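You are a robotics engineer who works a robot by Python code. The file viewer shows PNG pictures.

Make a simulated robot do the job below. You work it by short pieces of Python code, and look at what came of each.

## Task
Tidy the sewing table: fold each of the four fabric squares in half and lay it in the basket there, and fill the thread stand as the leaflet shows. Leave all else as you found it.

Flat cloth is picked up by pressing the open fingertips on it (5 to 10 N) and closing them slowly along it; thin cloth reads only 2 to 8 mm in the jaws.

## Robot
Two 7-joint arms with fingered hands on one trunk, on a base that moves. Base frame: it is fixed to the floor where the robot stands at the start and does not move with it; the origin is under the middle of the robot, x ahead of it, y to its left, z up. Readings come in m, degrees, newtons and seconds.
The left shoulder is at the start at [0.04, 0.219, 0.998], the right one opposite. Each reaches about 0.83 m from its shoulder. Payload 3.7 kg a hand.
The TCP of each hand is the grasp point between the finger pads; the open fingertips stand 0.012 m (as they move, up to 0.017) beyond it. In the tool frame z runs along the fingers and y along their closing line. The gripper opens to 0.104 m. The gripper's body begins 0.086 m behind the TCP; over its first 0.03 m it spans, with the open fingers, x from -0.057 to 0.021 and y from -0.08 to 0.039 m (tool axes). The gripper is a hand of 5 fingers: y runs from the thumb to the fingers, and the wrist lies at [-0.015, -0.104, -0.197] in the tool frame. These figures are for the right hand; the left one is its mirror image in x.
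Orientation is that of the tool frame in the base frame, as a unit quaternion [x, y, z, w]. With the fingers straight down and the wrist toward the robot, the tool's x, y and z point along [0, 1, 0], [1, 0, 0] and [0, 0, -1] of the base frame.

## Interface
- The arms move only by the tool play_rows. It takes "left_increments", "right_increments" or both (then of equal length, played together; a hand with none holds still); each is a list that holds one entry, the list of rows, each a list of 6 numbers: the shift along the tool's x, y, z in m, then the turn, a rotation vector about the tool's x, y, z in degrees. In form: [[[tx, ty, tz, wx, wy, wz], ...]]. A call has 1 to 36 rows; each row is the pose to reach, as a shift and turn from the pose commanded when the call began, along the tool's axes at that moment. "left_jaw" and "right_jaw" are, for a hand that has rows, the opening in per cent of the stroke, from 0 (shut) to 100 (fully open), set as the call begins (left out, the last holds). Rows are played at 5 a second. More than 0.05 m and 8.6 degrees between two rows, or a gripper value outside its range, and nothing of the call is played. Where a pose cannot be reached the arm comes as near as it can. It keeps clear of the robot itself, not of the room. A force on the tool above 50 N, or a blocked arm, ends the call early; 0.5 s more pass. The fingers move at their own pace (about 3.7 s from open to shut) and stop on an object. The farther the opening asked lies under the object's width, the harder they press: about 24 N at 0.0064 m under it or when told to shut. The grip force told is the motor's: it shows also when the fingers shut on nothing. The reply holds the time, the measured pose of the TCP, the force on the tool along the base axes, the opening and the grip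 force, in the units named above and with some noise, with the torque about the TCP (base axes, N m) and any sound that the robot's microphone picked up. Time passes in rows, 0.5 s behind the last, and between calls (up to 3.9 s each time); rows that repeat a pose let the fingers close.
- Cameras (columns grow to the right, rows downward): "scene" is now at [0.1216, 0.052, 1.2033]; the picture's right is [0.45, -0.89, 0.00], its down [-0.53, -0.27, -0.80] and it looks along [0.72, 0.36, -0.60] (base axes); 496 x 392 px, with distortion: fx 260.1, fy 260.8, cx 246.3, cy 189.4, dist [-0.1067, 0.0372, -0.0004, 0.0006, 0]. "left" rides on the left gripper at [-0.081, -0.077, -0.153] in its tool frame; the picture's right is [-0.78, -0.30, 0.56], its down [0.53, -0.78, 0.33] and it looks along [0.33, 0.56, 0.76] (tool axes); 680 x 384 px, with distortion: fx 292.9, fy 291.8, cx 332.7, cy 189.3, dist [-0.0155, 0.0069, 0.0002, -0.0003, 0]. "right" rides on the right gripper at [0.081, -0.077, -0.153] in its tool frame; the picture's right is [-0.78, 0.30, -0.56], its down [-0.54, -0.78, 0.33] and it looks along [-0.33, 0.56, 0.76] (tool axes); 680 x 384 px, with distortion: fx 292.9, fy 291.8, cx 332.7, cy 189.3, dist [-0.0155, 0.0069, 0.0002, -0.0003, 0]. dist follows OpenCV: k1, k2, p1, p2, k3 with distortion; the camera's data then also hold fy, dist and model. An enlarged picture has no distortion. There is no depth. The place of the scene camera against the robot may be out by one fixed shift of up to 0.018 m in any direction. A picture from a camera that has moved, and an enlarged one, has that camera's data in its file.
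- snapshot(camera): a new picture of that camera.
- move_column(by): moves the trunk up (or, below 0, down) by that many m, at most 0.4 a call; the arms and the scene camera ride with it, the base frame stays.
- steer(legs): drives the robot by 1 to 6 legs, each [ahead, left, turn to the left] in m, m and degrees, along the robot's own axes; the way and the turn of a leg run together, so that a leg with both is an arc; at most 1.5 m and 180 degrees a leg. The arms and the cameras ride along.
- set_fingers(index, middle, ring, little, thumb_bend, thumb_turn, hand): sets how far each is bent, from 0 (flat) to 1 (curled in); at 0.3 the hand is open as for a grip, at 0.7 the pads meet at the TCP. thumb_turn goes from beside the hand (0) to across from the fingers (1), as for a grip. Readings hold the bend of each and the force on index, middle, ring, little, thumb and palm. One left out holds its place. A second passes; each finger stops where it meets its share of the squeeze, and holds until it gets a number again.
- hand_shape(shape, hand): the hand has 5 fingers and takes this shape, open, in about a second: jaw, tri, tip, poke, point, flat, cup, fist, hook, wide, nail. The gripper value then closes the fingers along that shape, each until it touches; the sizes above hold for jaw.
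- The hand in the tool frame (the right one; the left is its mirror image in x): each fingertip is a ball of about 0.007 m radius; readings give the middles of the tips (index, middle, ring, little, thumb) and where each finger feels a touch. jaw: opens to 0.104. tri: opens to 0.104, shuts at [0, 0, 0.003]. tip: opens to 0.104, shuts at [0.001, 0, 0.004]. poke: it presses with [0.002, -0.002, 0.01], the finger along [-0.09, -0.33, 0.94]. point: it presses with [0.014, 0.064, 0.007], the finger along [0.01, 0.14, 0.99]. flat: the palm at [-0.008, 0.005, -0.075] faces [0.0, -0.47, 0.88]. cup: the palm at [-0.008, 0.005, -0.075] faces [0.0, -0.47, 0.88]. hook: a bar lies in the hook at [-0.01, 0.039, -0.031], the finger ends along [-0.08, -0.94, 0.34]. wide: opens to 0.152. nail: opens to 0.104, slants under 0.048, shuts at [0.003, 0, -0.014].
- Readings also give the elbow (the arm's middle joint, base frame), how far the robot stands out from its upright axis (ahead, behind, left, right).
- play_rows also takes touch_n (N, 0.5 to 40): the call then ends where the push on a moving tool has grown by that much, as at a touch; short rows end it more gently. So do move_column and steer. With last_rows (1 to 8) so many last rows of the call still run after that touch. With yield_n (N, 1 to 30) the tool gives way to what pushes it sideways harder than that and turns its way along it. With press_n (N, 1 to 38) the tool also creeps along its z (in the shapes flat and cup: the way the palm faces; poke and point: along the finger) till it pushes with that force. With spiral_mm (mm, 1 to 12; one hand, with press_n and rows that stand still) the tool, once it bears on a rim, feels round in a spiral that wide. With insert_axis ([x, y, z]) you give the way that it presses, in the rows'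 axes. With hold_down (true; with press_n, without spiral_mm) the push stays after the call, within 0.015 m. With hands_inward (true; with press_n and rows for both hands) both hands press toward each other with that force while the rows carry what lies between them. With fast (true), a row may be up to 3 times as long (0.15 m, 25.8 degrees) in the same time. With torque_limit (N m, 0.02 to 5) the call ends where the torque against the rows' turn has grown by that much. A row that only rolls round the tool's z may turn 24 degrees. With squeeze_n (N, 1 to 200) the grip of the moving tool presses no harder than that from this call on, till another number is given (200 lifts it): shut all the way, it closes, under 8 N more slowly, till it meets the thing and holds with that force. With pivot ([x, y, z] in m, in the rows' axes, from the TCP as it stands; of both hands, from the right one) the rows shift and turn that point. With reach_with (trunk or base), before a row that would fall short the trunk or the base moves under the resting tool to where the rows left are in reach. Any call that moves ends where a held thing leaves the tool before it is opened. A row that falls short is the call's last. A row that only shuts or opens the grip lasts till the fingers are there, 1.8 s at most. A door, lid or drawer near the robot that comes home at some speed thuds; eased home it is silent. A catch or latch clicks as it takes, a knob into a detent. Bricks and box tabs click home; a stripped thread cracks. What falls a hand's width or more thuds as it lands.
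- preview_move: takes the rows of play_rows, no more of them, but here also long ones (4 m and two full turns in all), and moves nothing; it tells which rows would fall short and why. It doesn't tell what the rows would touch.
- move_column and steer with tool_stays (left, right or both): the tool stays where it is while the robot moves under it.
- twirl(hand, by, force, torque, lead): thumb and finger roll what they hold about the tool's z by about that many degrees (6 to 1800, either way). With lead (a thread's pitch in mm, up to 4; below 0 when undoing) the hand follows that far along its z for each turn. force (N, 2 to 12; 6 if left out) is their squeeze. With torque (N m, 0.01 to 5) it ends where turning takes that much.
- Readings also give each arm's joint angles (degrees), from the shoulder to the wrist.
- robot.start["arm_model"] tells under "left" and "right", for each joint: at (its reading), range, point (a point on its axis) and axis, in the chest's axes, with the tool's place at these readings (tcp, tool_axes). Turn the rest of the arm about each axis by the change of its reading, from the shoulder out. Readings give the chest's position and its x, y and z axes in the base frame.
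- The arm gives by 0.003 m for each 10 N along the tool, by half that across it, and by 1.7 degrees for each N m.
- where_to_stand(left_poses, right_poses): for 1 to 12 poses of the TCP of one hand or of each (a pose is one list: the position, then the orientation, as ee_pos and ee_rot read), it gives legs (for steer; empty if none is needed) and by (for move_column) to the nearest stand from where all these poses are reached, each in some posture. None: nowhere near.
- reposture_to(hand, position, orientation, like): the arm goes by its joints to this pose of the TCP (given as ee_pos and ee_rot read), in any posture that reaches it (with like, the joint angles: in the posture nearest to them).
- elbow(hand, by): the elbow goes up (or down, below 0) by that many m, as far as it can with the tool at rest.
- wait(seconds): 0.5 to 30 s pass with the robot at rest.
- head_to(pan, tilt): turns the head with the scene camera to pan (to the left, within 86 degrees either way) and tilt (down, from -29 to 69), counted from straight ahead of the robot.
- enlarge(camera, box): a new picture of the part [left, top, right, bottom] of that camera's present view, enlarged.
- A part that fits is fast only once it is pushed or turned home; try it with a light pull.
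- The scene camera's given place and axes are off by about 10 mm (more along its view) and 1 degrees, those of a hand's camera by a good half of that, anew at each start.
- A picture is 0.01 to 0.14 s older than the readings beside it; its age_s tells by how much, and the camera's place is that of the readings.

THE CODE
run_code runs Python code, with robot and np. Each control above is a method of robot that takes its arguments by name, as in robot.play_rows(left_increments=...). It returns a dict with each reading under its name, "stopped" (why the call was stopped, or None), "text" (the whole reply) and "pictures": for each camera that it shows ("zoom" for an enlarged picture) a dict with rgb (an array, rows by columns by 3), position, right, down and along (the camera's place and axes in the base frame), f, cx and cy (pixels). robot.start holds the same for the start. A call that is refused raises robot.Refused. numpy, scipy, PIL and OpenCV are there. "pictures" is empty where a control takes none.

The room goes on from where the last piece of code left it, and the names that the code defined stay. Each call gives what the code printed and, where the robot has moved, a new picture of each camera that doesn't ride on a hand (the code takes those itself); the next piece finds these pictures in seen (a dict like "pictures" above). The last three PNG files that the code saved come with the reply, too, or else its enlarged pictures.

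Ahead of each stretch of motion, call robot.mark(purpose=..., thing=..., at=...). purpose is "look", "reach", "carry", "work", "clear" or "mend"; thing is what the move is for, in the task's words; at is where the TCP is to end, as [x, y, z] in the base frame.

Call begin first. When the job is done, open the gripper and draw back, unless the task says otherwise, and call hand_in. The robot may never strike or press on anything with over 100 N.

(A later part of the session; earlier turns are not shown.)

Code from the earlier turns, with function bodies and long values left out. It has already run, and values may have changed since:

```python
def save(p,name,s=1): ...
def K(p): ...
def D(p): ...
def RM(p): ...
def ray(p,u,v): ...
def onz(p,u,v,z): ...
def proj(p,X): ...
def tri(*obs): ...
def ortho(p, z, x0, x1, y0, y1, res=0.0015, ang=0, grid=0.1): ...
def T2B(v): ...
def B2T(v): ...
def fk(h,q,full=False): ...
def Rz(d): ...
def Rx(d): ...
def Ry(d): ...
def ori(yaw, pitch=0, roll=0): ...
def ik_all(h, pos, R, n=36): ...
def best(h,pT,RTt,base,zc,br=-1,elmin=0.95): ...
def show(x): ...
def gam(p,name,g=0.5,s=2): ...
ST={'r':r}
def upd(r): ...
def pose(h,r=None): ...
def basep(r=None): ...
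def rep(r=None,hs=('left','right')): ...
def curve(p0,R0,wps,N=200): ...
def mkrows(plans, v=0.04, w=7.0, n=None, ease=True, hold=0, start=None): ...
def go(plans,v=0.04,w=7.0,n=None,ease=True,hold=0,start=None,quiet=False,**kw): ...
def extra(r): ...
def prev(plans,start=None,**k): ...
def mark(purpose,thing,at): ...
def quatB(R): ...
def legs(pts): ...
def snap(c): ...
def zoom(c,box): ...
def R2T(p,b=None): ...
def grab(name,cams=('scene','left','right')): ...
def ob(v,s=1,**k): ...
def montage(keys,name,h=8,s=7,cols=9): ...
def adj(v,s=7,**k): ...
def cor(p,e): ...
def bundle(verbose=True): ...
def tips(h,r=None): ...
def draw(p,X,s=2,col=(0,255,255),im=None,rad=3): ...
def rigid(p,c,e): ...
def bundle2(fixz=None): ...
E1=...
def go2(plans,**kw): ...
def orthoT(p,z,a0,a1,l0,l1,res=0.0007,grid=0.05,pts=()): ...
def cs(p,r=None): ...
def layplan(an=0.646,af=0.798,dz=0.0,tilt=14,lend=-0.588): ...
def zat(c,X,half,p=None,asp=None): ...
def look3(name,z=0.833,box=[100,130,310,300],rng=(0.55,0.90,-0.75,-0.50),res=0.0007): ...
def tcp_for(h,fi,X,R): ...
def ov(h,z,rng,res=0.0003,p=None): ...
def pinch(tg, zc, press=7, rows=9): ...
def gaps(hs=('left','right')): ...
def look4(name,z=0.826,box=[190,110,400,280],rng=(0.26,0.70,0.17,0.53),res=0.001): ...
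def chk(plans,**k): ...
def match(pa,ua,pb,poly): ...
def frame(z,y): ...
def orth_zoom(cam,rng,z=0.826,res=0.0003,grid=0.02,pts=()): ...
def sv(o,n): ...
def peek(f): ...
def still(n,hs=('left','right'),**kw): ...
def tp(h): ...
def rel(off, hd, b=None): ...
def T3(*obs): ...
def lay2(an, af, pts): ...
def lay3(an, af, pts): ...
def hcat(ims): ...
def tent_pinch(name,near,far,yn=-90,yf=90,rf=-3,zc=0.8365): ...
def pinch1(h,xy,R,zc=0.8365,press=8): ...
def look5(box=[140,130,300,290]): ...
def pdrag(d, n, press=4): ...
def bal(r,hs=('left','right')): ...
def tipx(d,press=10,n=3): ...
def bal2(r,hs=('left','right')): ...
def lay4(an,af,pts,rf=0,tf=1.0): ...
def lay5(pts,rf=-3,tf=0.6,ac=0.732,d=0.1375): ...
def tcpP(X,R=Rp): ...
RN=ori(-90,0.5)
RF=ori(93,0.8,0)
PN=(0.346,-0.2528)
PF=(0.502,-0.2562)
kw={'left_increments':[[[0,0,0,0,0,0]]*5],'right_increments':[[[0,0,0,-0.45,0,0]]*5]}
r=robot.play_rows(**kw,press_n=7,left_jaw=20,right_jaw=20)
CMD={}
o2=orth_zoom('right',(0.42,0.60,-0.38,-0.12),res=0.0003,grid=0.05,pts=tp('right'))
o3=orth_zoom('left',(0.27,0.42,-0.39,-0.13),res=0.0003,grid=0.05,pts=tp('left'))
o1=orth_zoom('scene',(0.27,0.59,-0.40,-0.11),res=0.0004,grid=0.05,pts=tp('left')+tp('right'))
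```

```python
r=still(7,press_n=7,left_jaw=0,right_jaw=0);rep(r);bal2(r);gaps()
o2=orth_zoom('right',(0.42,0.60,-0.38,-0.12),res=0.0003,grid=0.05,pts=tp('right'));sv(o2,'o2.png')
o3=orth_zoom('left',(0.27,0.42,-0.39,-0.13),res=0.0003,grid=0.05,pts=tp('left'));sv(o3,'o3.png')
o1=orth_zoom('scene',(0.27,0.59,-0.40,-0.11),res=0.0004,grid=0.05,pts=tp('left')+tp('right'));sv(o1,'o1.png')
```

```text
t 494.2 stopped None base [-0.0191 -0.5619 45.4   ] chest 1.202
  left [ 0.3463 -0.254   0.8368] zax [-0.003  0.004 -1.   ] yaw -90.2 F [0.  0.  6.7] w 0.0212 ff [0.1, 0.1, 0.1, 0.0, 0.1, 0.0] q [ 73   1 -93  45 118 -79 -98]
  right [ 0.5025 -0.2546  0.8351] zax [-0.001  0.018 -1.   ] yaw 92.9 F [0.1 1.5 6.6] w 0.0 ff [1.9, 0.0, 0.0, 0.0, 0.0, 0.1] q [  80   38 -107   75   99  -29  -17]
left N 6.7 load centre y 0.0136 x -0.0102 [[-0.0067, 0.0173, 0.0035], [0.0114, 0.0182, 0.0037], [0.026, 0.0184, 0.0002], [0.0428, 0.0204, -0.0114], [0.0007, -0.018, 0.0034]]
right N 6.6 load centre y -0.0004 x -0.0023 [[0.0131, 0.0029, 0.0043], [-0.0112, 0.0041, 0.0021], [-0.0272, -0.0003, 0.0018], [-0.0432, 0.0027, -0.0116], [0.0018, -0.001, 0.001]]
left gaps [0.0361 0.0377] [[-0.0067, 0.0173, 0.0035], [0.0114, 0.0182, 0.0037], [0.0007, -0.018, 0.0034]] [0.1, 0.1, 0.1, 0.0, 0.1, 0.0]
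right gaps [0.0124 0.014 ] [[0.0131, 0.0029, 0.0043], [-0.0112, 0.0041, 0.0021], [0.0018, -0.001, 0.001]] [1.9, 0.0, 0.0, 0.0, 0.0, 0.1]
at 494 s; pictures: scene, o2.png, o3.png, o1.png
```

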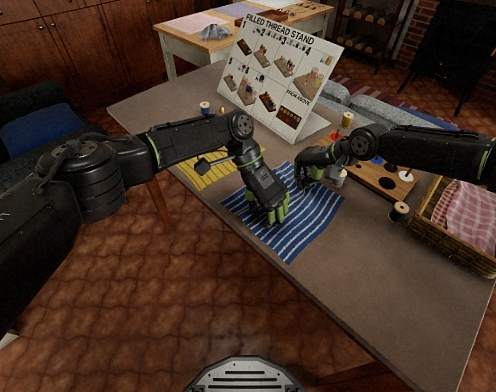

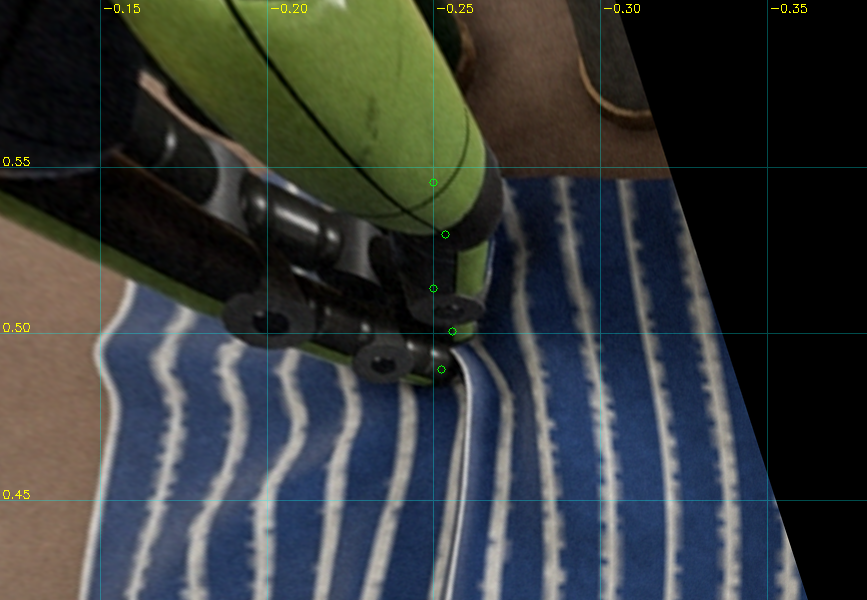

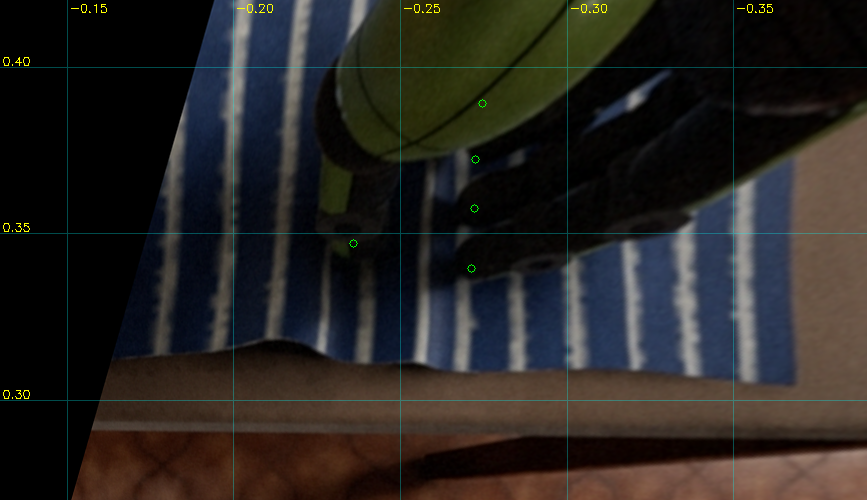

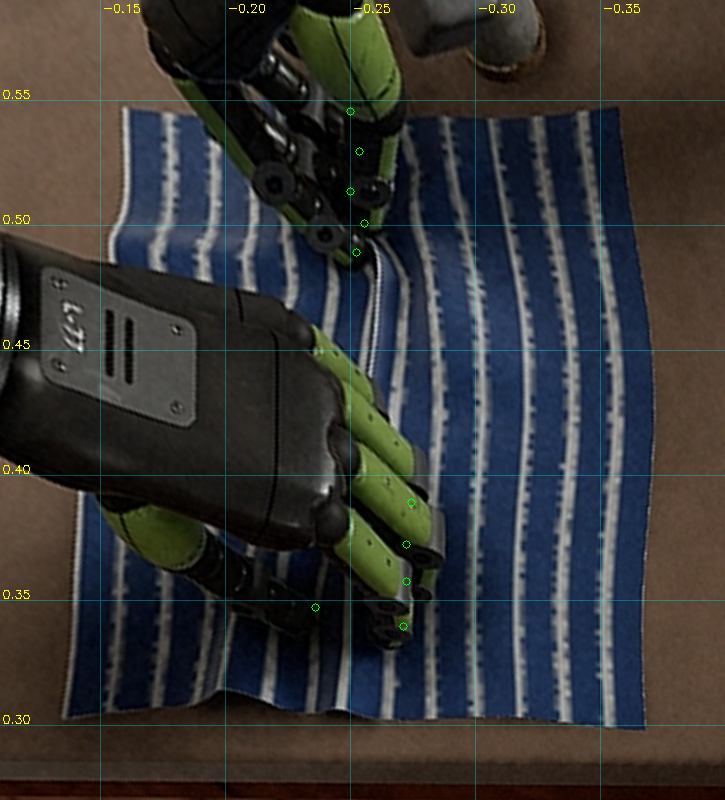

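```python
print([l for l in r['text'].split('\n') if l.startswith('left') or 'stop' in l])
r=still(8,('left',),press_n=7,left_jaw=0);rep(r,('left',));bal2(r,('left',));gaps()
print([l for l in r['text'].split('\n') if l.startswith('left_f') or l.startswith('left_b') or 'stop' in l])
o3=orth_zoom('left',(0.27,0.42,-0.39,-0.13),res=0.0003,grid=0.05,pts=tp('left'));sv(o3,'o3.png')
o1=orth_zoom('scene',(0.27,0.59,-0.40,-0.11),res=0.0004,grid=0.05,pts=tp('left')+tp('right'));sv(o1,'o1.png')
```

```text
['left_ee_pos: [0.4123, 0.1201, 0.8368]', 'left_ee_rot: [0.898, 0.441, -0.002, -0.001]', 'left_wrist_force: [0.0, 0.0, 6.7]', 'left_mean force: [-0.5, 0.08, 6.86]', 'left_moment: [-0.19, -0.08, -0.03]', 'left_width: 0.0212', 'left_finger_force: 0.0', 'left_shape: jaw', 'left_bend: [0.62, 0.62, 0.62, 0.62, 0.62, 1.0]', 'left_finger forces: [0.1, 0.1, 0.1, 0.0, 0.1, 0.0]', 'left_fingertips: [[-0.0067, 0.0173, 0.0035], [0.0114, 0.0182, 0.0037], [0.026, 0.0184, 0.0002], [0.0428, 0.0204, -0.0114], [0.0007, -0.018, 0.0034]]', 'left_joint angles: [73.2, 1.0, -92.8, 44.9, 117.7, -78.8, -98.5]', 'left_elbow: [0.1821, -0.043, 1.1099]', "left joints allow a turn about the tool's z of: [20.0, -60.0]"]
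t 496.1 stopped None base [-0.0191 -0.5619 45.4   ] chest 1.202
  left [ 0.3467 -0.2542  0.8368] zax [-0.003  0.004 -1.   ] yaw -90.2 F [ 0.3 -0.   7.8] w 0.0208 ff [0.1, 0.0, 0.0, 0.0, 0.0, 0.0] q [ 73   1 -93  45 118 -79 -99]
left N 7.8 load centre y 0.0157 x -0.0057 [[-0.0067, 0.0173, 0.0035], [0.0114, 0.0182, 0.0037], [0.026, 0.0184, 0.0002], [0.0428, 0.0204, -0.0114], [0.0007, -0.018, 0.0034]]
left gaps [0.0361 0.0377] [[-0.0067, 0.0173, 0.0035], [0.0114, 0.0182, 0.0037], [0.0007, -0.018, 0.0034]] [0.1, 0.0, 0.0, 0.0, 0.0, 0.0]
right gaps [0.0124 0.014 ] [[0.0131, 0.0029, 0.0043], [-0.0112, 0.0041, 0.0021], [0.0018, -0.001, 0.001]] [2.0, 0.0, 0.0, 0.0, 0.0, 0.1]
['left_finger_force: 0.1', 'left_bend: [0.62, 0.62, 0.62, 0.62, 0.62, 1.0]', 'left_finger forces: [0.1, 0.0, 0.0, 0.0, 0.0, 0.0]', 'left_fingertips: [[-0.0067, 0.0173, 0.0035], [0.0114, 0.0182, 0.0037], [0.026, 0.0184, 0.0002], [0.0428, 0.0204, -0.0114], [0.0007, -0.018, 0.0034]]']
at 496 s; pictures: scene, o3.png, o1.png
```

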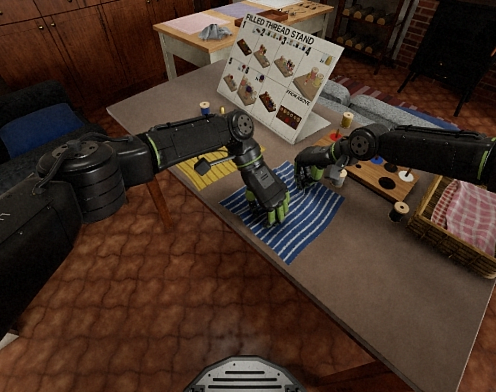

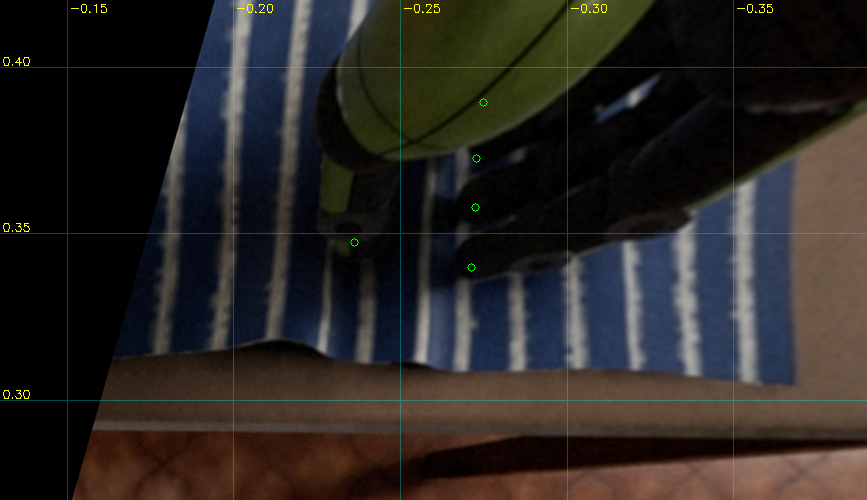

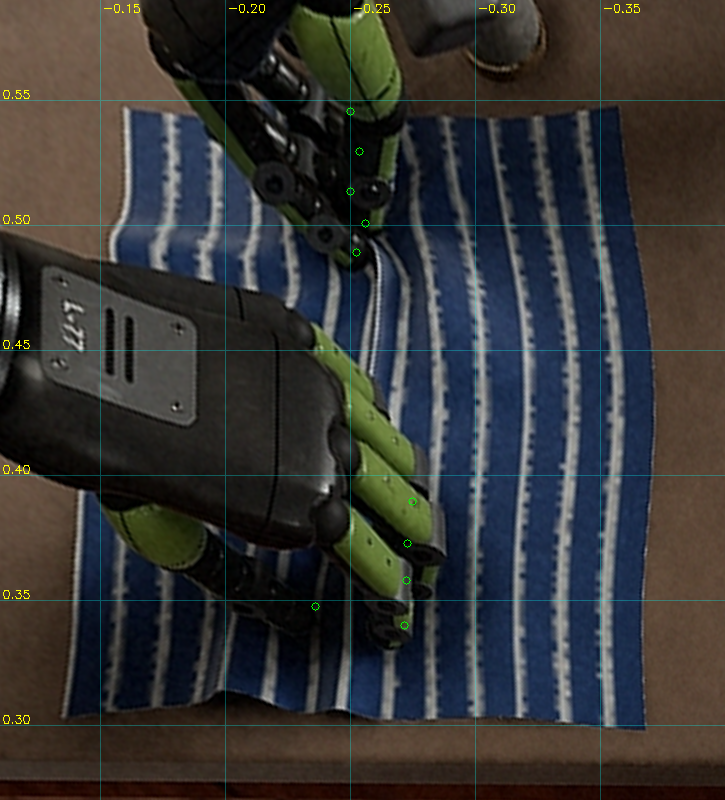

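```python
r=robot.play_rows(left_increments=[[[0,0,0,0,0,0]]*10],left_jaw=2,press_n=7);upd(r);CMD['left']=None
print(r['text'][:600]);rep(r);gaps()
```

```text
t: 503.4
left_ee_pos: [0.4123, 0.1202, 0.8366]
left_ee_rot: [0.898, 0.441, -0.001, -0.002]
left_wrist_force: [0.9, 0.5, 7.8]
left_mean force: [0.53, 0.03, 7.06]
left_moment: [-0.11, -0.09, 0.03]
left_width: 0.0212
left_finger_force: 0.2
left_shape: jaw
left_bend: [0.62, 0.62, 0.62, 0.62, 0.62, 1.0]
left_finger forces: [0.0, 0.0, 0.1, 0.0, 1.0, 0.0]
left_fingertips: [[-0.0067, 0.0173, 0.0035], [0.0113, 0.0174, 0.0035], [0.026, 0.0184, 0.0002], [0.0428, 0.0204, -0.0114], [0.0007, -0.018, 0.0034]]
left_touch: [-, -, -, -, [-0.0037, -0.0217, 0.0118]]
left_joint angles: [73.0, 1.1, -92.2, 45.0, 116
t 503.4 stopped None base [-0.0191 -0.5619 45.4   ] chest 1.202
  left [ 0.3464 -0.2539  0.8366] zax [-0.     0.004 -1.   ] yaw -90.2 F [ 0.9 -0.4  7.8] w 0.0212 ff [0.0, 0.0, 0.1, 0.0, 1.0, 0.0] q [ 73   1 -92  45 117 -79 -98]
  right [ 0.5024 -0.2548  0.8351] zax [-0.001  0.018 -1.   ] yaw 92.9 F [-0.4  1.3  6.7] w 0.0 ff [2.2, 0.0, 0.0, 0.0, 0.0, 0.1] q [  80   38 -107   75   99  -29  -17]
left gaps [0.0361 0.037 ] [[-0.0067, 0.0173, 0.0035], [0.0113, 0.0174, 0.0035], [0.0007, -0.018, 0.0034]] [0.0, 0.0, 0.1, 0.0, 1.0, 0.0]
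right gaps [0.0124 0.014 ] [[0.0131, 0.0029, 0.0043], [-0.0112, 0.0041, 0.0021], [0.0018, -0.001, 0.001]] [2.2, 0.0, 0.0, 0.0, 0.0, 0.1]
at 504 s; pictures: scene
```

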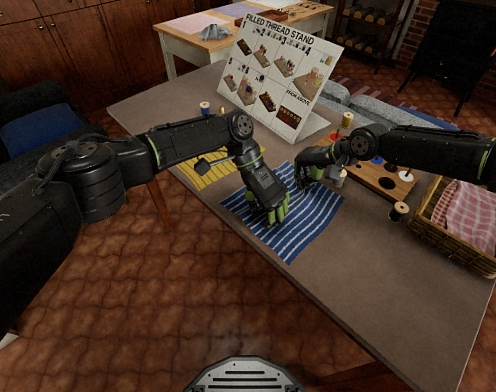

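```python
r=robot.play_rows(left_increments=[[[0,0,0,0,0,0]]*10],left_jaw=0,press_n=7,squeeze_n=200);upd(r);CMD['left']=None
print(r['text'][:700]);rep(r);gaps()
```

```text
t: 510.8
left_ee_pos: [0.4128, 0.1204, 0.8366]
left_ee_rot: [0.898, 0.441, -0.001, -0.002]
left_wrist_force: [1.3, 1.3, 7.7]
left_mean force: [0.35, 0.35, 6.96]
left_moment: [-0.2, -0.18, 0.03]
left_width: 0.0224
left_finger_force: 0.0
left_shape: jaw
left_bend: [0.62, 0.62, 0.62, 0.62, 0.61, 1.0]
left_finger forces: [0.2, 0.1, 0.0, 0.0, 0.1, 0.0]
left_fingertips: [[-0.0067, 0.0173, 0.0035], [0.0113, 0.0185, 0.0044], [0.026, 0.0184, 0.0002], [0.0428, 0.0204, -0.0114], [-0.0002, -0.0186, 0.0033]]
left_joint angles: [72.7, 1.0, -91.6, 44.9, 116.5, -79.2, -98.4]
left_elbow: [0.1818, -0.044, 1.1081]
right_ee_pos: [0.508, 0.2434, 0.8351]
right_ee_rot: [-0.465, 0.885, 0.007, -0.004]
right_wrist_fo
t 510.8 stopped None base [-0.0191 -0.5619 45.4   ] chest 1.202
  left [ 0.3468 -0.2542  0.8366] zax [-0.     0.004 -1.   ] yaw -90.2 F [ 1.8 -0.2  7.7] w 0.0224 ff [0.2, 0.1, 0.0, 0.0, 0.1, 0.0] q [ 73   1 -92  45 116 -79 -98]
  right [ 0.5024 -0.2549  0.8351] zax [-0.001  0.016 -1.   ] yaw 92.9 F [-0.3  1.3  6.7] w 0.0 ff [2.1, 0.0, 0.0, 0.0, 0.1, 0.1] q [  80   38 -107   75   99  -29  -17]
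left gaps [0.0365 0.0389] [[-0.0067, 0.0173, 0.0035], [0.0113, 0.0185, 0.0044], [-0.0002, -0.0186, 0.0033]] [0.2, 0.1, 0.0, 0.0, 0.1, 0.0]
right gaps [0.0124 0.014 ] [[0.0131, 0.0029, 0.0043], [-0.0112, 0.0041, 0.0021], [0.0018, -0.001, 0.001]] [2.1, 0.0, 0.0, 0.0, 0.1, 0.1]
at 511 s; pictures: scene
```

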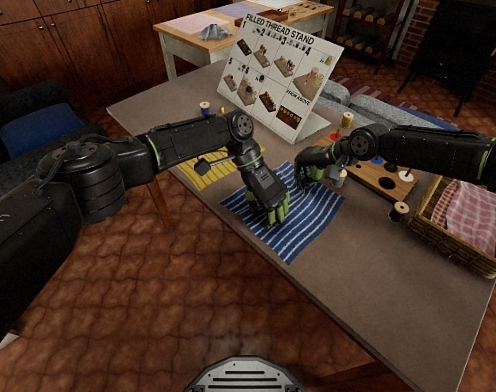

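```python
r=robot.play_rows(left_increments=[[[0,0,0,0,0,0]]*3],left_jaw=29,press_n=7);upd(r);CMD['left']=None
rep(r,('left',));gaps(('left',))
r=robot.play_rows(left_increments=[[[0,0,0,0,0,0]]*12],left_jaw=0,press_n=7);upd(r);CMD['left']=None
print(r['text'][:700]);rep(r);gaps()
```

```text
t 512.2 stopped None base [-0.0191 -0.5619 45.4   ] chest 1.202
  left [ 0.3469 -0.2529  0.8367] zax [ 0.001  0.006 -1.   ] yaw -90.2 F [0.7 0.9 7.8] w 0.0308 ff [0.0, 0.0, 0.0, 0.0, 0.3, 0.1] q [ 73   1 -92  45 116 -79 -98]
left gaps [0.045  0.0456] [[-0.0058, 0.0231, 0.0044], [0.0106, 0.0226, 0.0045], [-0.0006, -0.0215, 0.0023]] [0.0, 0.0, 0.0, 0.0, 0.3, 0.1]
t: 516.6
left_ee_pos: [0.4142, 0.1219, 0.8381]
left_ee_rot: [0.898, 0.44, 0.002, -0.005]
left_wrist_force: [4.2, 4.6, 6.0]
left_mean force: [3.13, 3.72, 6.89]
left_moment: [-0.04, -0.08, -0.06]
left_width: 0.0
left_finger_force: 24.0
left_shape: jaw
left_bend: [0.64, 0.7, 0.71, 0.72, 0.7, 1.0]
left_finger forces: [0.0, 1.0, 0.0, 0.0, 0.0, 0.0]
left_fingertips: [[-0.0073, 0.0151, 0.0039], [0.0069, 0.0026, 0.0056], [0.0283, 0.001, -0.0006], [0.0432, 0.003, -0.0117], [-0.0023, 0.0008, 0.0029]]
left_touch: [-, [0.0117, 0.0023, 0.0142], -, -, -]
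left_joint angles: [72.8, 0.9, -91.4, 44.9, 116.2, -79.1, -98.4]
left_elbow: [0.1817, -0.043, 1.1091]
right_ee_pos: [0.5076, 0.2431, 0.8351]
right_ee_rot
t 516.6 stopped None base [-0.0191 -0.5619 45.4   ] chest 1.2022
  left [ 0.3489 -0.2544  0.8381] zax [ 0.008  0.007 -1.   ] yaw -90.3 F [ 6.2 -0.5  6. ] w 0.0 ff [0.0, 1.0, 0.0, 0.0, 0.0, 0.0] q [ 73   1 -91  45 116 -79 -98]
  right [ 0.5019 -0.2547  0.8351] zax [-0.003  0.017 -1.   ] yaw 92.9 F [-2.5 -1.   9.6] w 0.0 ff [3.7, 0.0, 0.0, 0.0, 0.0, 0.1] q [  80   38 -107   75   99  -29  -17]
left gaps [0.0152 0.0098] [[-0.0073, 0.0151, 0.0039], [0.0069, 0.0026, 0.0056], [-0.0023, 0.0008, 0.0029]] [0.0, 1.0, 0.0, 0.0, 0.0, 0.0]
right gaps [0.0124 0.014 ] [[0.0131, 0.0029, 0.0043], [-0.0112, 0.0041, 0.0021], [0.0018, -0.001, 0.001]] [3.7, 0.0, 0.0, 0.0, 0.0, 0.1]
at 517 s; pictures: scene
```

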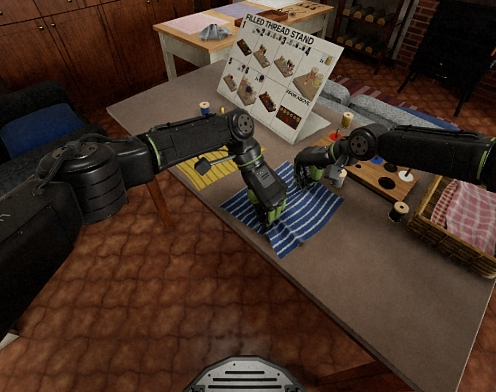

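```python
q,pl,pr=look5([200,130,360,280])
```

```text
at 517 s; pictures: s.png, l.png, r.png
```

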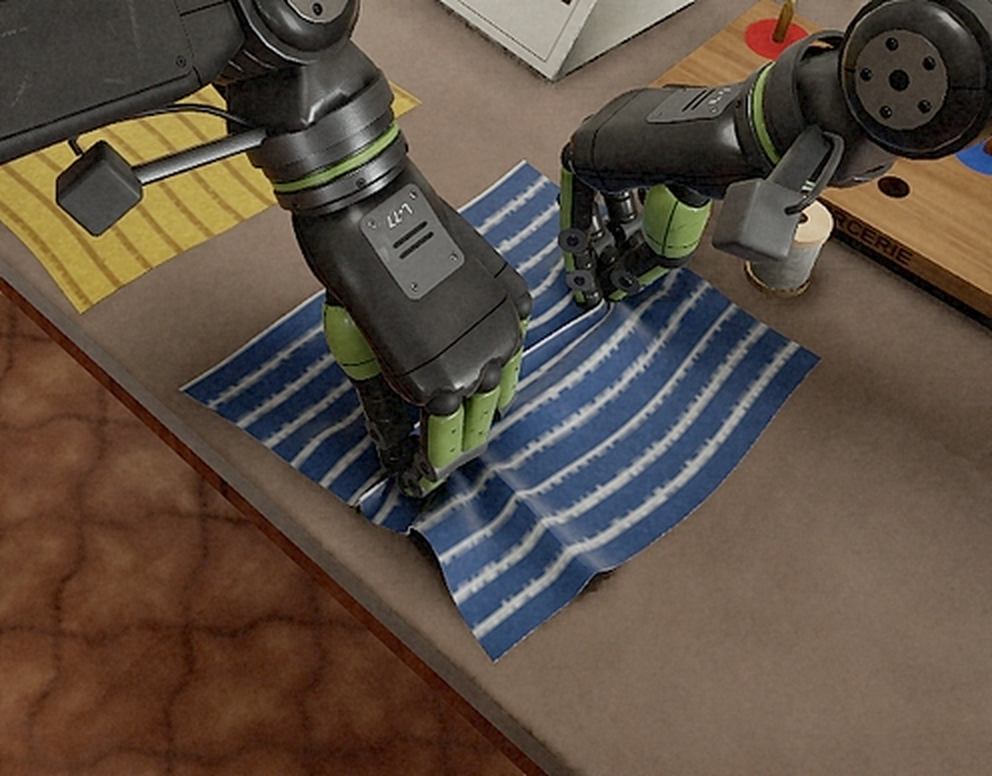

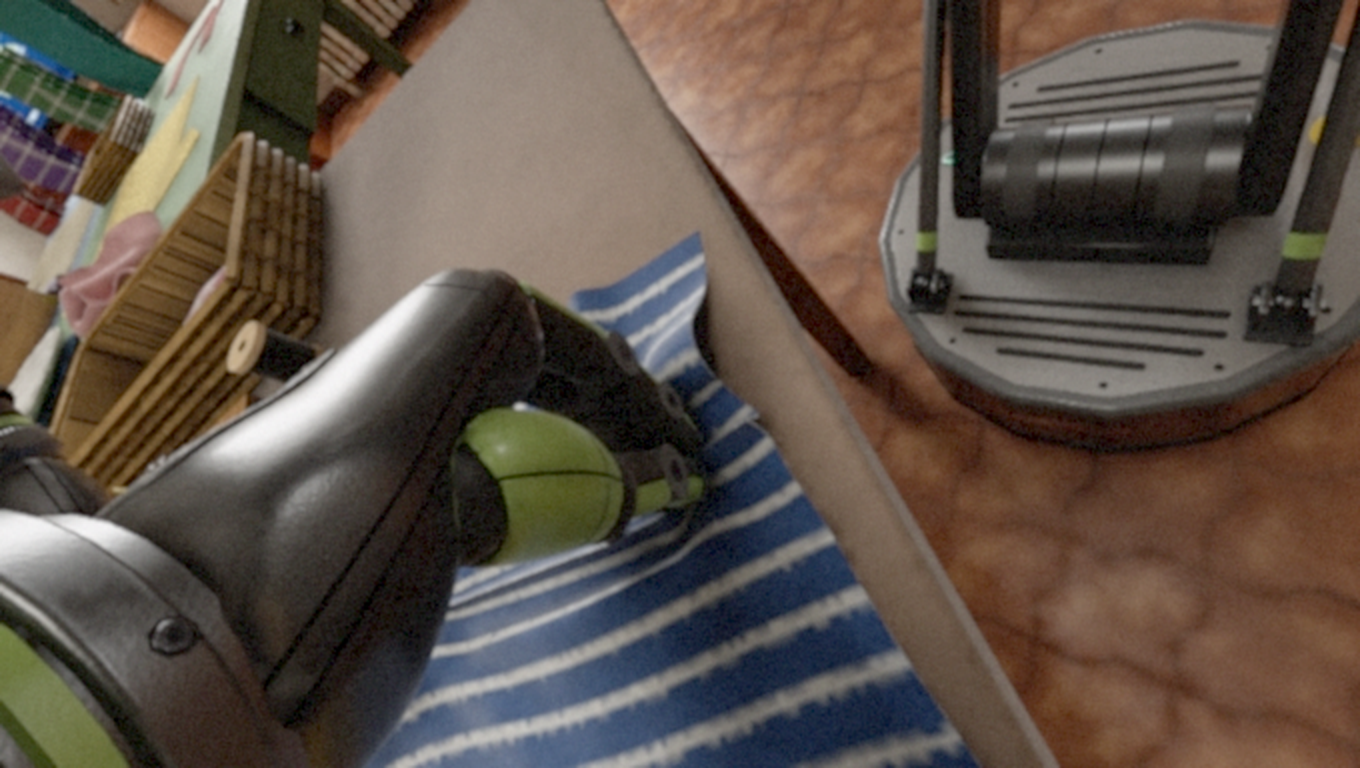

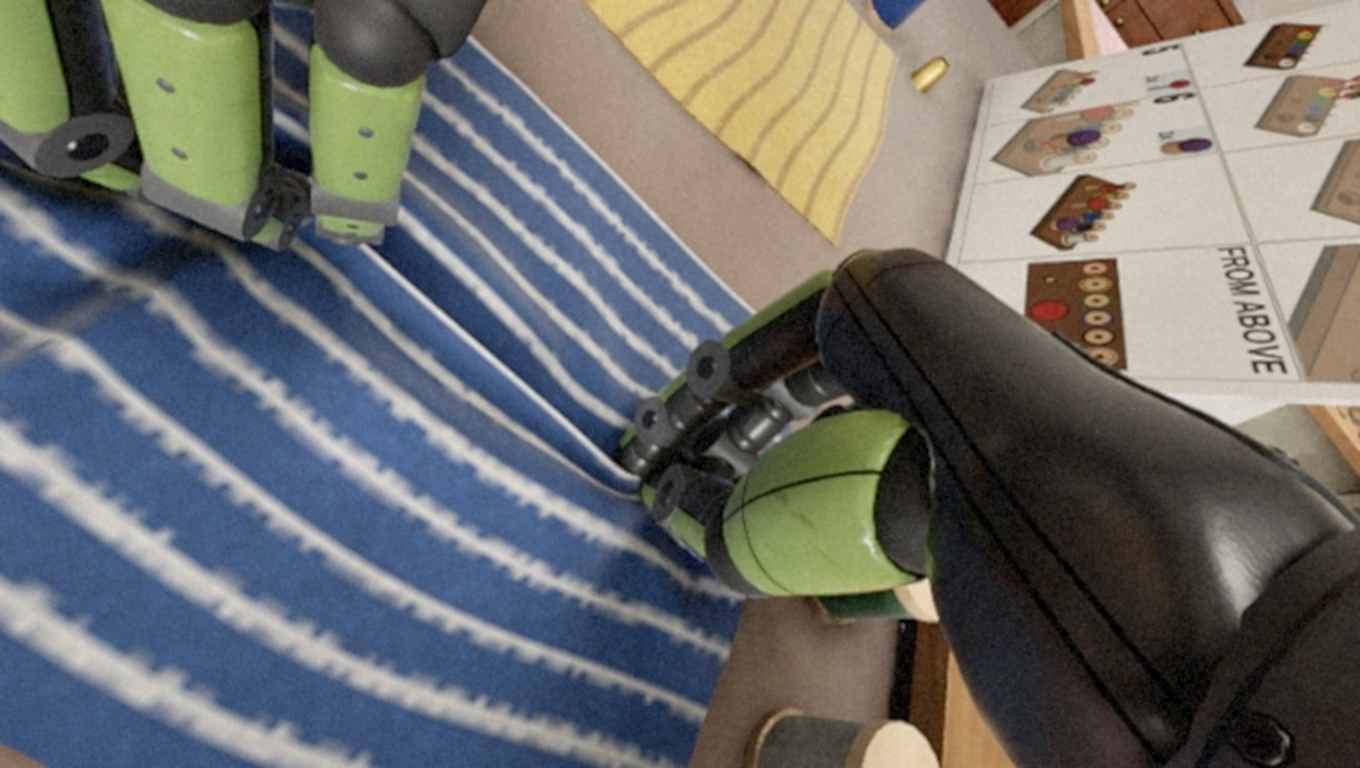

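```python
CMD={}
mark('work','blue fabric square',[0.42,-0.254,0.89])
r=go2({'left':[(np.array([0.3505,-0.2544,0.850]),ori(-90,0)),(np.array([0.352,-0.2544,0.89]),ori(-90,0))],
       'right':[(np.array([0.4995,-0.2546,0.849]),ori(92,0)),(np.array([0.4975,-0.2546,0.89]),ori(90,0))]},v=0.05,hold=2)
rep(r);gaps()
q,pl,pr=look5([200,120,360,280])
```

```text
t 517.9 stopped None base [-0.0191 -0.5619 45.4   ] chest 1.2021
  left [ 0.3498 -0.2529  0.8859] zax [-0.011  0.001 -1.   ] yaw -89.5 F [ 0.6  0.1 -0.1] w 0.0 ff [0.1, 0.0, 0.0, 0.0, 0.0, 0.1] q [ 77   3 -89  50 116 -82 -92]
  right [ 0.4971 -0.2554  0.885 ] zax [ 0.001 -0.007 -1.   ] yaw 90.3 F [-0.7  0.6  0.1] w 0.0 ff [0.0, 0.1, 0.0, 0.1, 0.0, 0.0] q [  87   40 -108   82   93  -34   -4]
   > left joints allow a turn about the tool's z of: [30.0, -60.0]
   > right joints allow a turn about the tool's z of: [0.0, -70.0]
t 517.9 stopped None base [-0.0191 -0.5619 45.4   ] chest 1.2021
  left [ 0.3498 -0.2529  0.8859] zax [-0.011  0.001 -1.   ] yaw -89.5 F [ 0.6  0.1 -0.1] w 0.0 ff [0.1, 0.0, 0.0, 0.0, 0.0, 0.1] q [ 77   3 -89  50 116 -82 -92]
  right [ 0.4971 -0.2554  0.885 ] zax [ 0.001 -0.007 -1.   ] yaw 90.3 F [-0.7  0.6  0.1] w 0.0 ff [0.0, 0.1, 0.0, 0.1, 0.0, 0.0] q [  87   40 -108   82   93  -34   -4]
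left gaps [0.0152 0.0098] [[-0.0073, 0.0151, 0.0039], [0.0069, 0.0026, 0.0056], [-0.0023, 0.0008, 0.0029]] [0.1, 0.0, 0.0, 0.0, 0.0, 0.1]
right gaps [0.0123 0.014 ] [[0.0126, 0.0039, 0.0041], [-0.0112, 0.0041, 0.0021], [0.0018, -0.001, 0.001]] [0.0, 0.1, 0.0, 0.1, 0.0, 0.0]
at 518 s; pictures: scene, s.png, l.png, r.png
```

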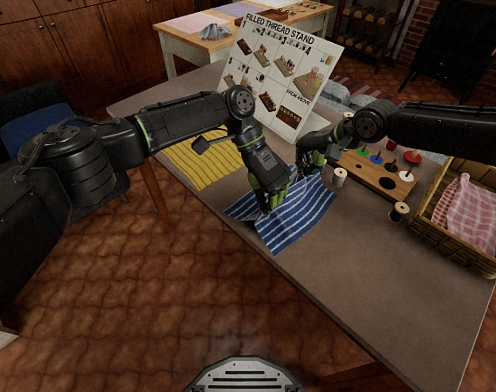

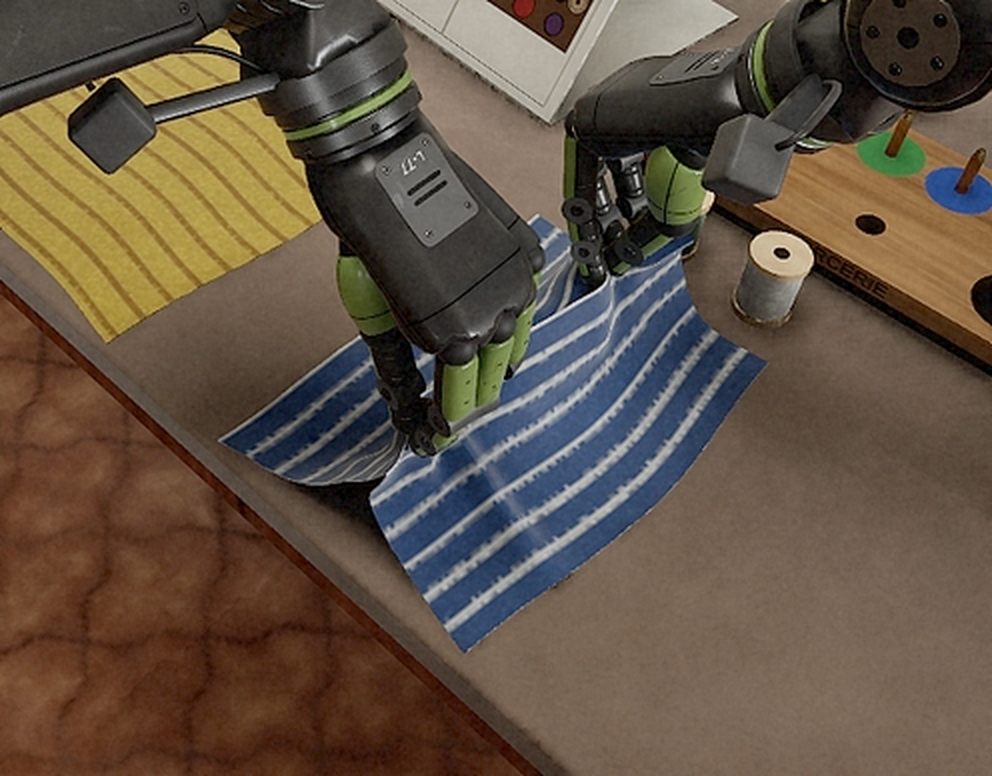

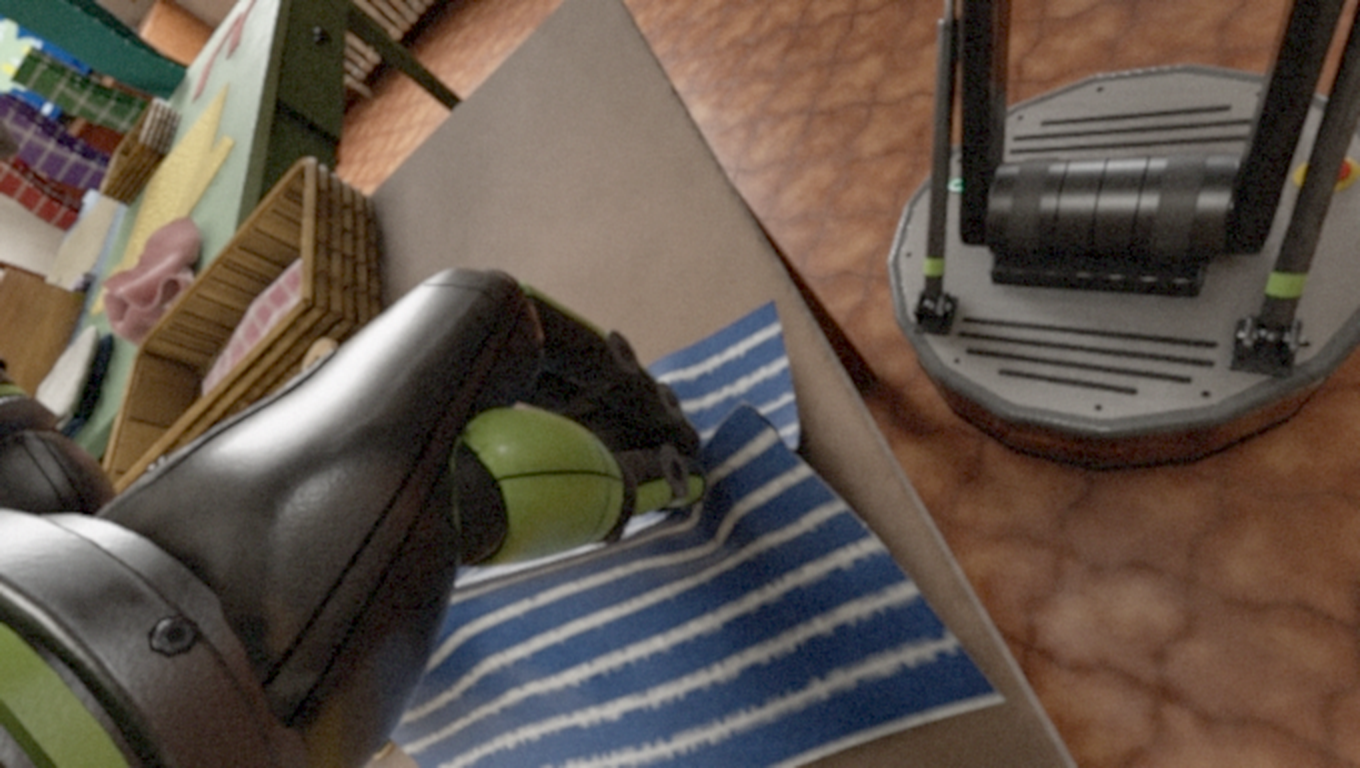

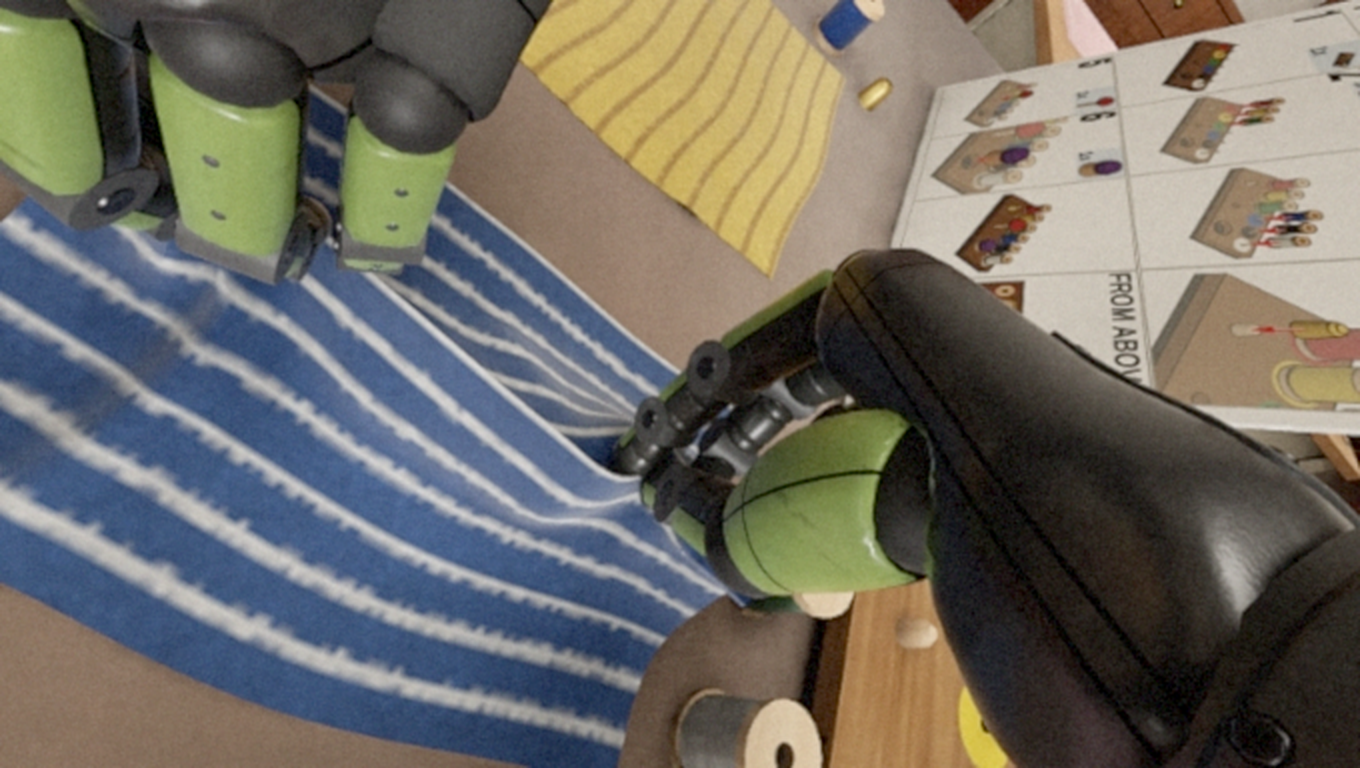

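```python
plc=cor(pl,E1['l']);qc=cs(q)
for n,(u,v) in dict(NL=(1003/2,702/2),NR=(775/2,302/2)).items(): print('left cam',n,onz(plc,u,v,0.826))
for n,(u,v) in dict(NL=(219/2,440/2),NR=(467/2,651/2),FR=(766/2,362/2),FL=(537/2,214/2)).items(): print('scene',n,onz(qc,u,v,0.826))
print(pose('left')[0],pose('right')[0])
```

```text
left cam NL [0.3159 0.1363 0.826 ]
left cam NR [0.4462 0.036  0.826 ]
scene NL [0.3084 0.1334 0.826 ]
scene NR [0.4439 0.0323 0.826 ]
scene FR [0.5964 0.224  0.826 ]
scene FL [0.4689 0.3234 0.826 ]
[ 0.3498 -0.2529  0.8859] [ 0.4971 -0.2554  0.885 ]
at 518 s; pictures: none, as the robot has not moved
```

```python
for n,(u,v) in dict(NL=(1003/2,702/2),NR=(775/2,302/2)).items(): print('left cam',n,B2T(onz(plc,u,v,0.826)))
for n,(u,v) in dict(NL=(219/2,440/2),NR=(467/2,651/2),FR=(766/2,362/2),FL=(537/2,214/2)).items(): print('scene',n,B2T(onz(qc,u,v,0.826)))
```

```text
left cam NL [ 0.3004 -0.1676  0.826 ]
left cam NR [ 0.3002 -0.3321  0.826 ]
scene NL [ 0.2936 -0.1634  0.826 ]
scene NR [ 0.2958 -0.3325  0.826 ]
scene FR [ 0.5408 -0.3368  0.826 ]
scene FL [ 0.542  -0.1751  0.826 ]
at 518 s; pictures: none, as the robot has not moved
```

```python
P={'left':[(np.array([0.350,-0.2544,0.96]),ori(-90,0)),(np.array([0.315,-0.258,1.035]),ori(-90,0))],
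   'right':[(np.array([0.4955,-0.2546,0.96]),ori(90,0)),(np.array([0.4595,-0.258,1.035]),ori(90,0))]}
chk(P,v=0.03)
mark('carry','blue fabric square',[0.39,-0.258,1.035])
r=go2(P,v=0.03,hold=1)
gaps()
q,pl,pr=look5([200,90,380,270])
```

```text
t 520.1 stopped None base [-0.0191 -0.5619 45.4   ] chest 1.2019
  left [ 0.3146 -0.2581  1.0347] zax [ 0.004 -0.002 -1.   ] yaw -90.1 F [-0.   0.2 -0.5] w 0.0 ff [0.1, 0.0, 0.0, 0.1, 0.1, 0.1] q [ 90  13 -83  70 123 -88 -77]
  right [ 0.4593 -0.2575  1.0353] zax [ 0.002 -0.001 -1.   ] yaw 89.9 F [-0.5  0.2 -0.1] w 0.0 ff [0.0, 0.1, 0.0, 0.0, 0.1, 0.0] q [ 105   43 -105   94   96  -48    7]
   > left joints allow a turn about the tool's z of: [90.0, -240.0]
   > right joints allow a turn about the tool's z of: [110.0, -100.0]
left gaps [0.0152 0.0098] [[-0.0073, 0.0151, 0.0039], [0.0069, 0.0026, 0.0056], [-0.0023, 0.0008, 0.0029]] [0.1, 0.0, 0.0, 0.1, 0.1, 0.1]
right gaps [0.0123 0.014 ] [[0.0126, 0.0039, 0.0041], [-0.0112, 0.0041, 0.0021], [0.0018, -0.001, 0.001]] [0.0, 0.1, 0.0, 0.0, 0.1, 0.0]
at 521 s; pictures: scene, s.png, l.png, r.png
```

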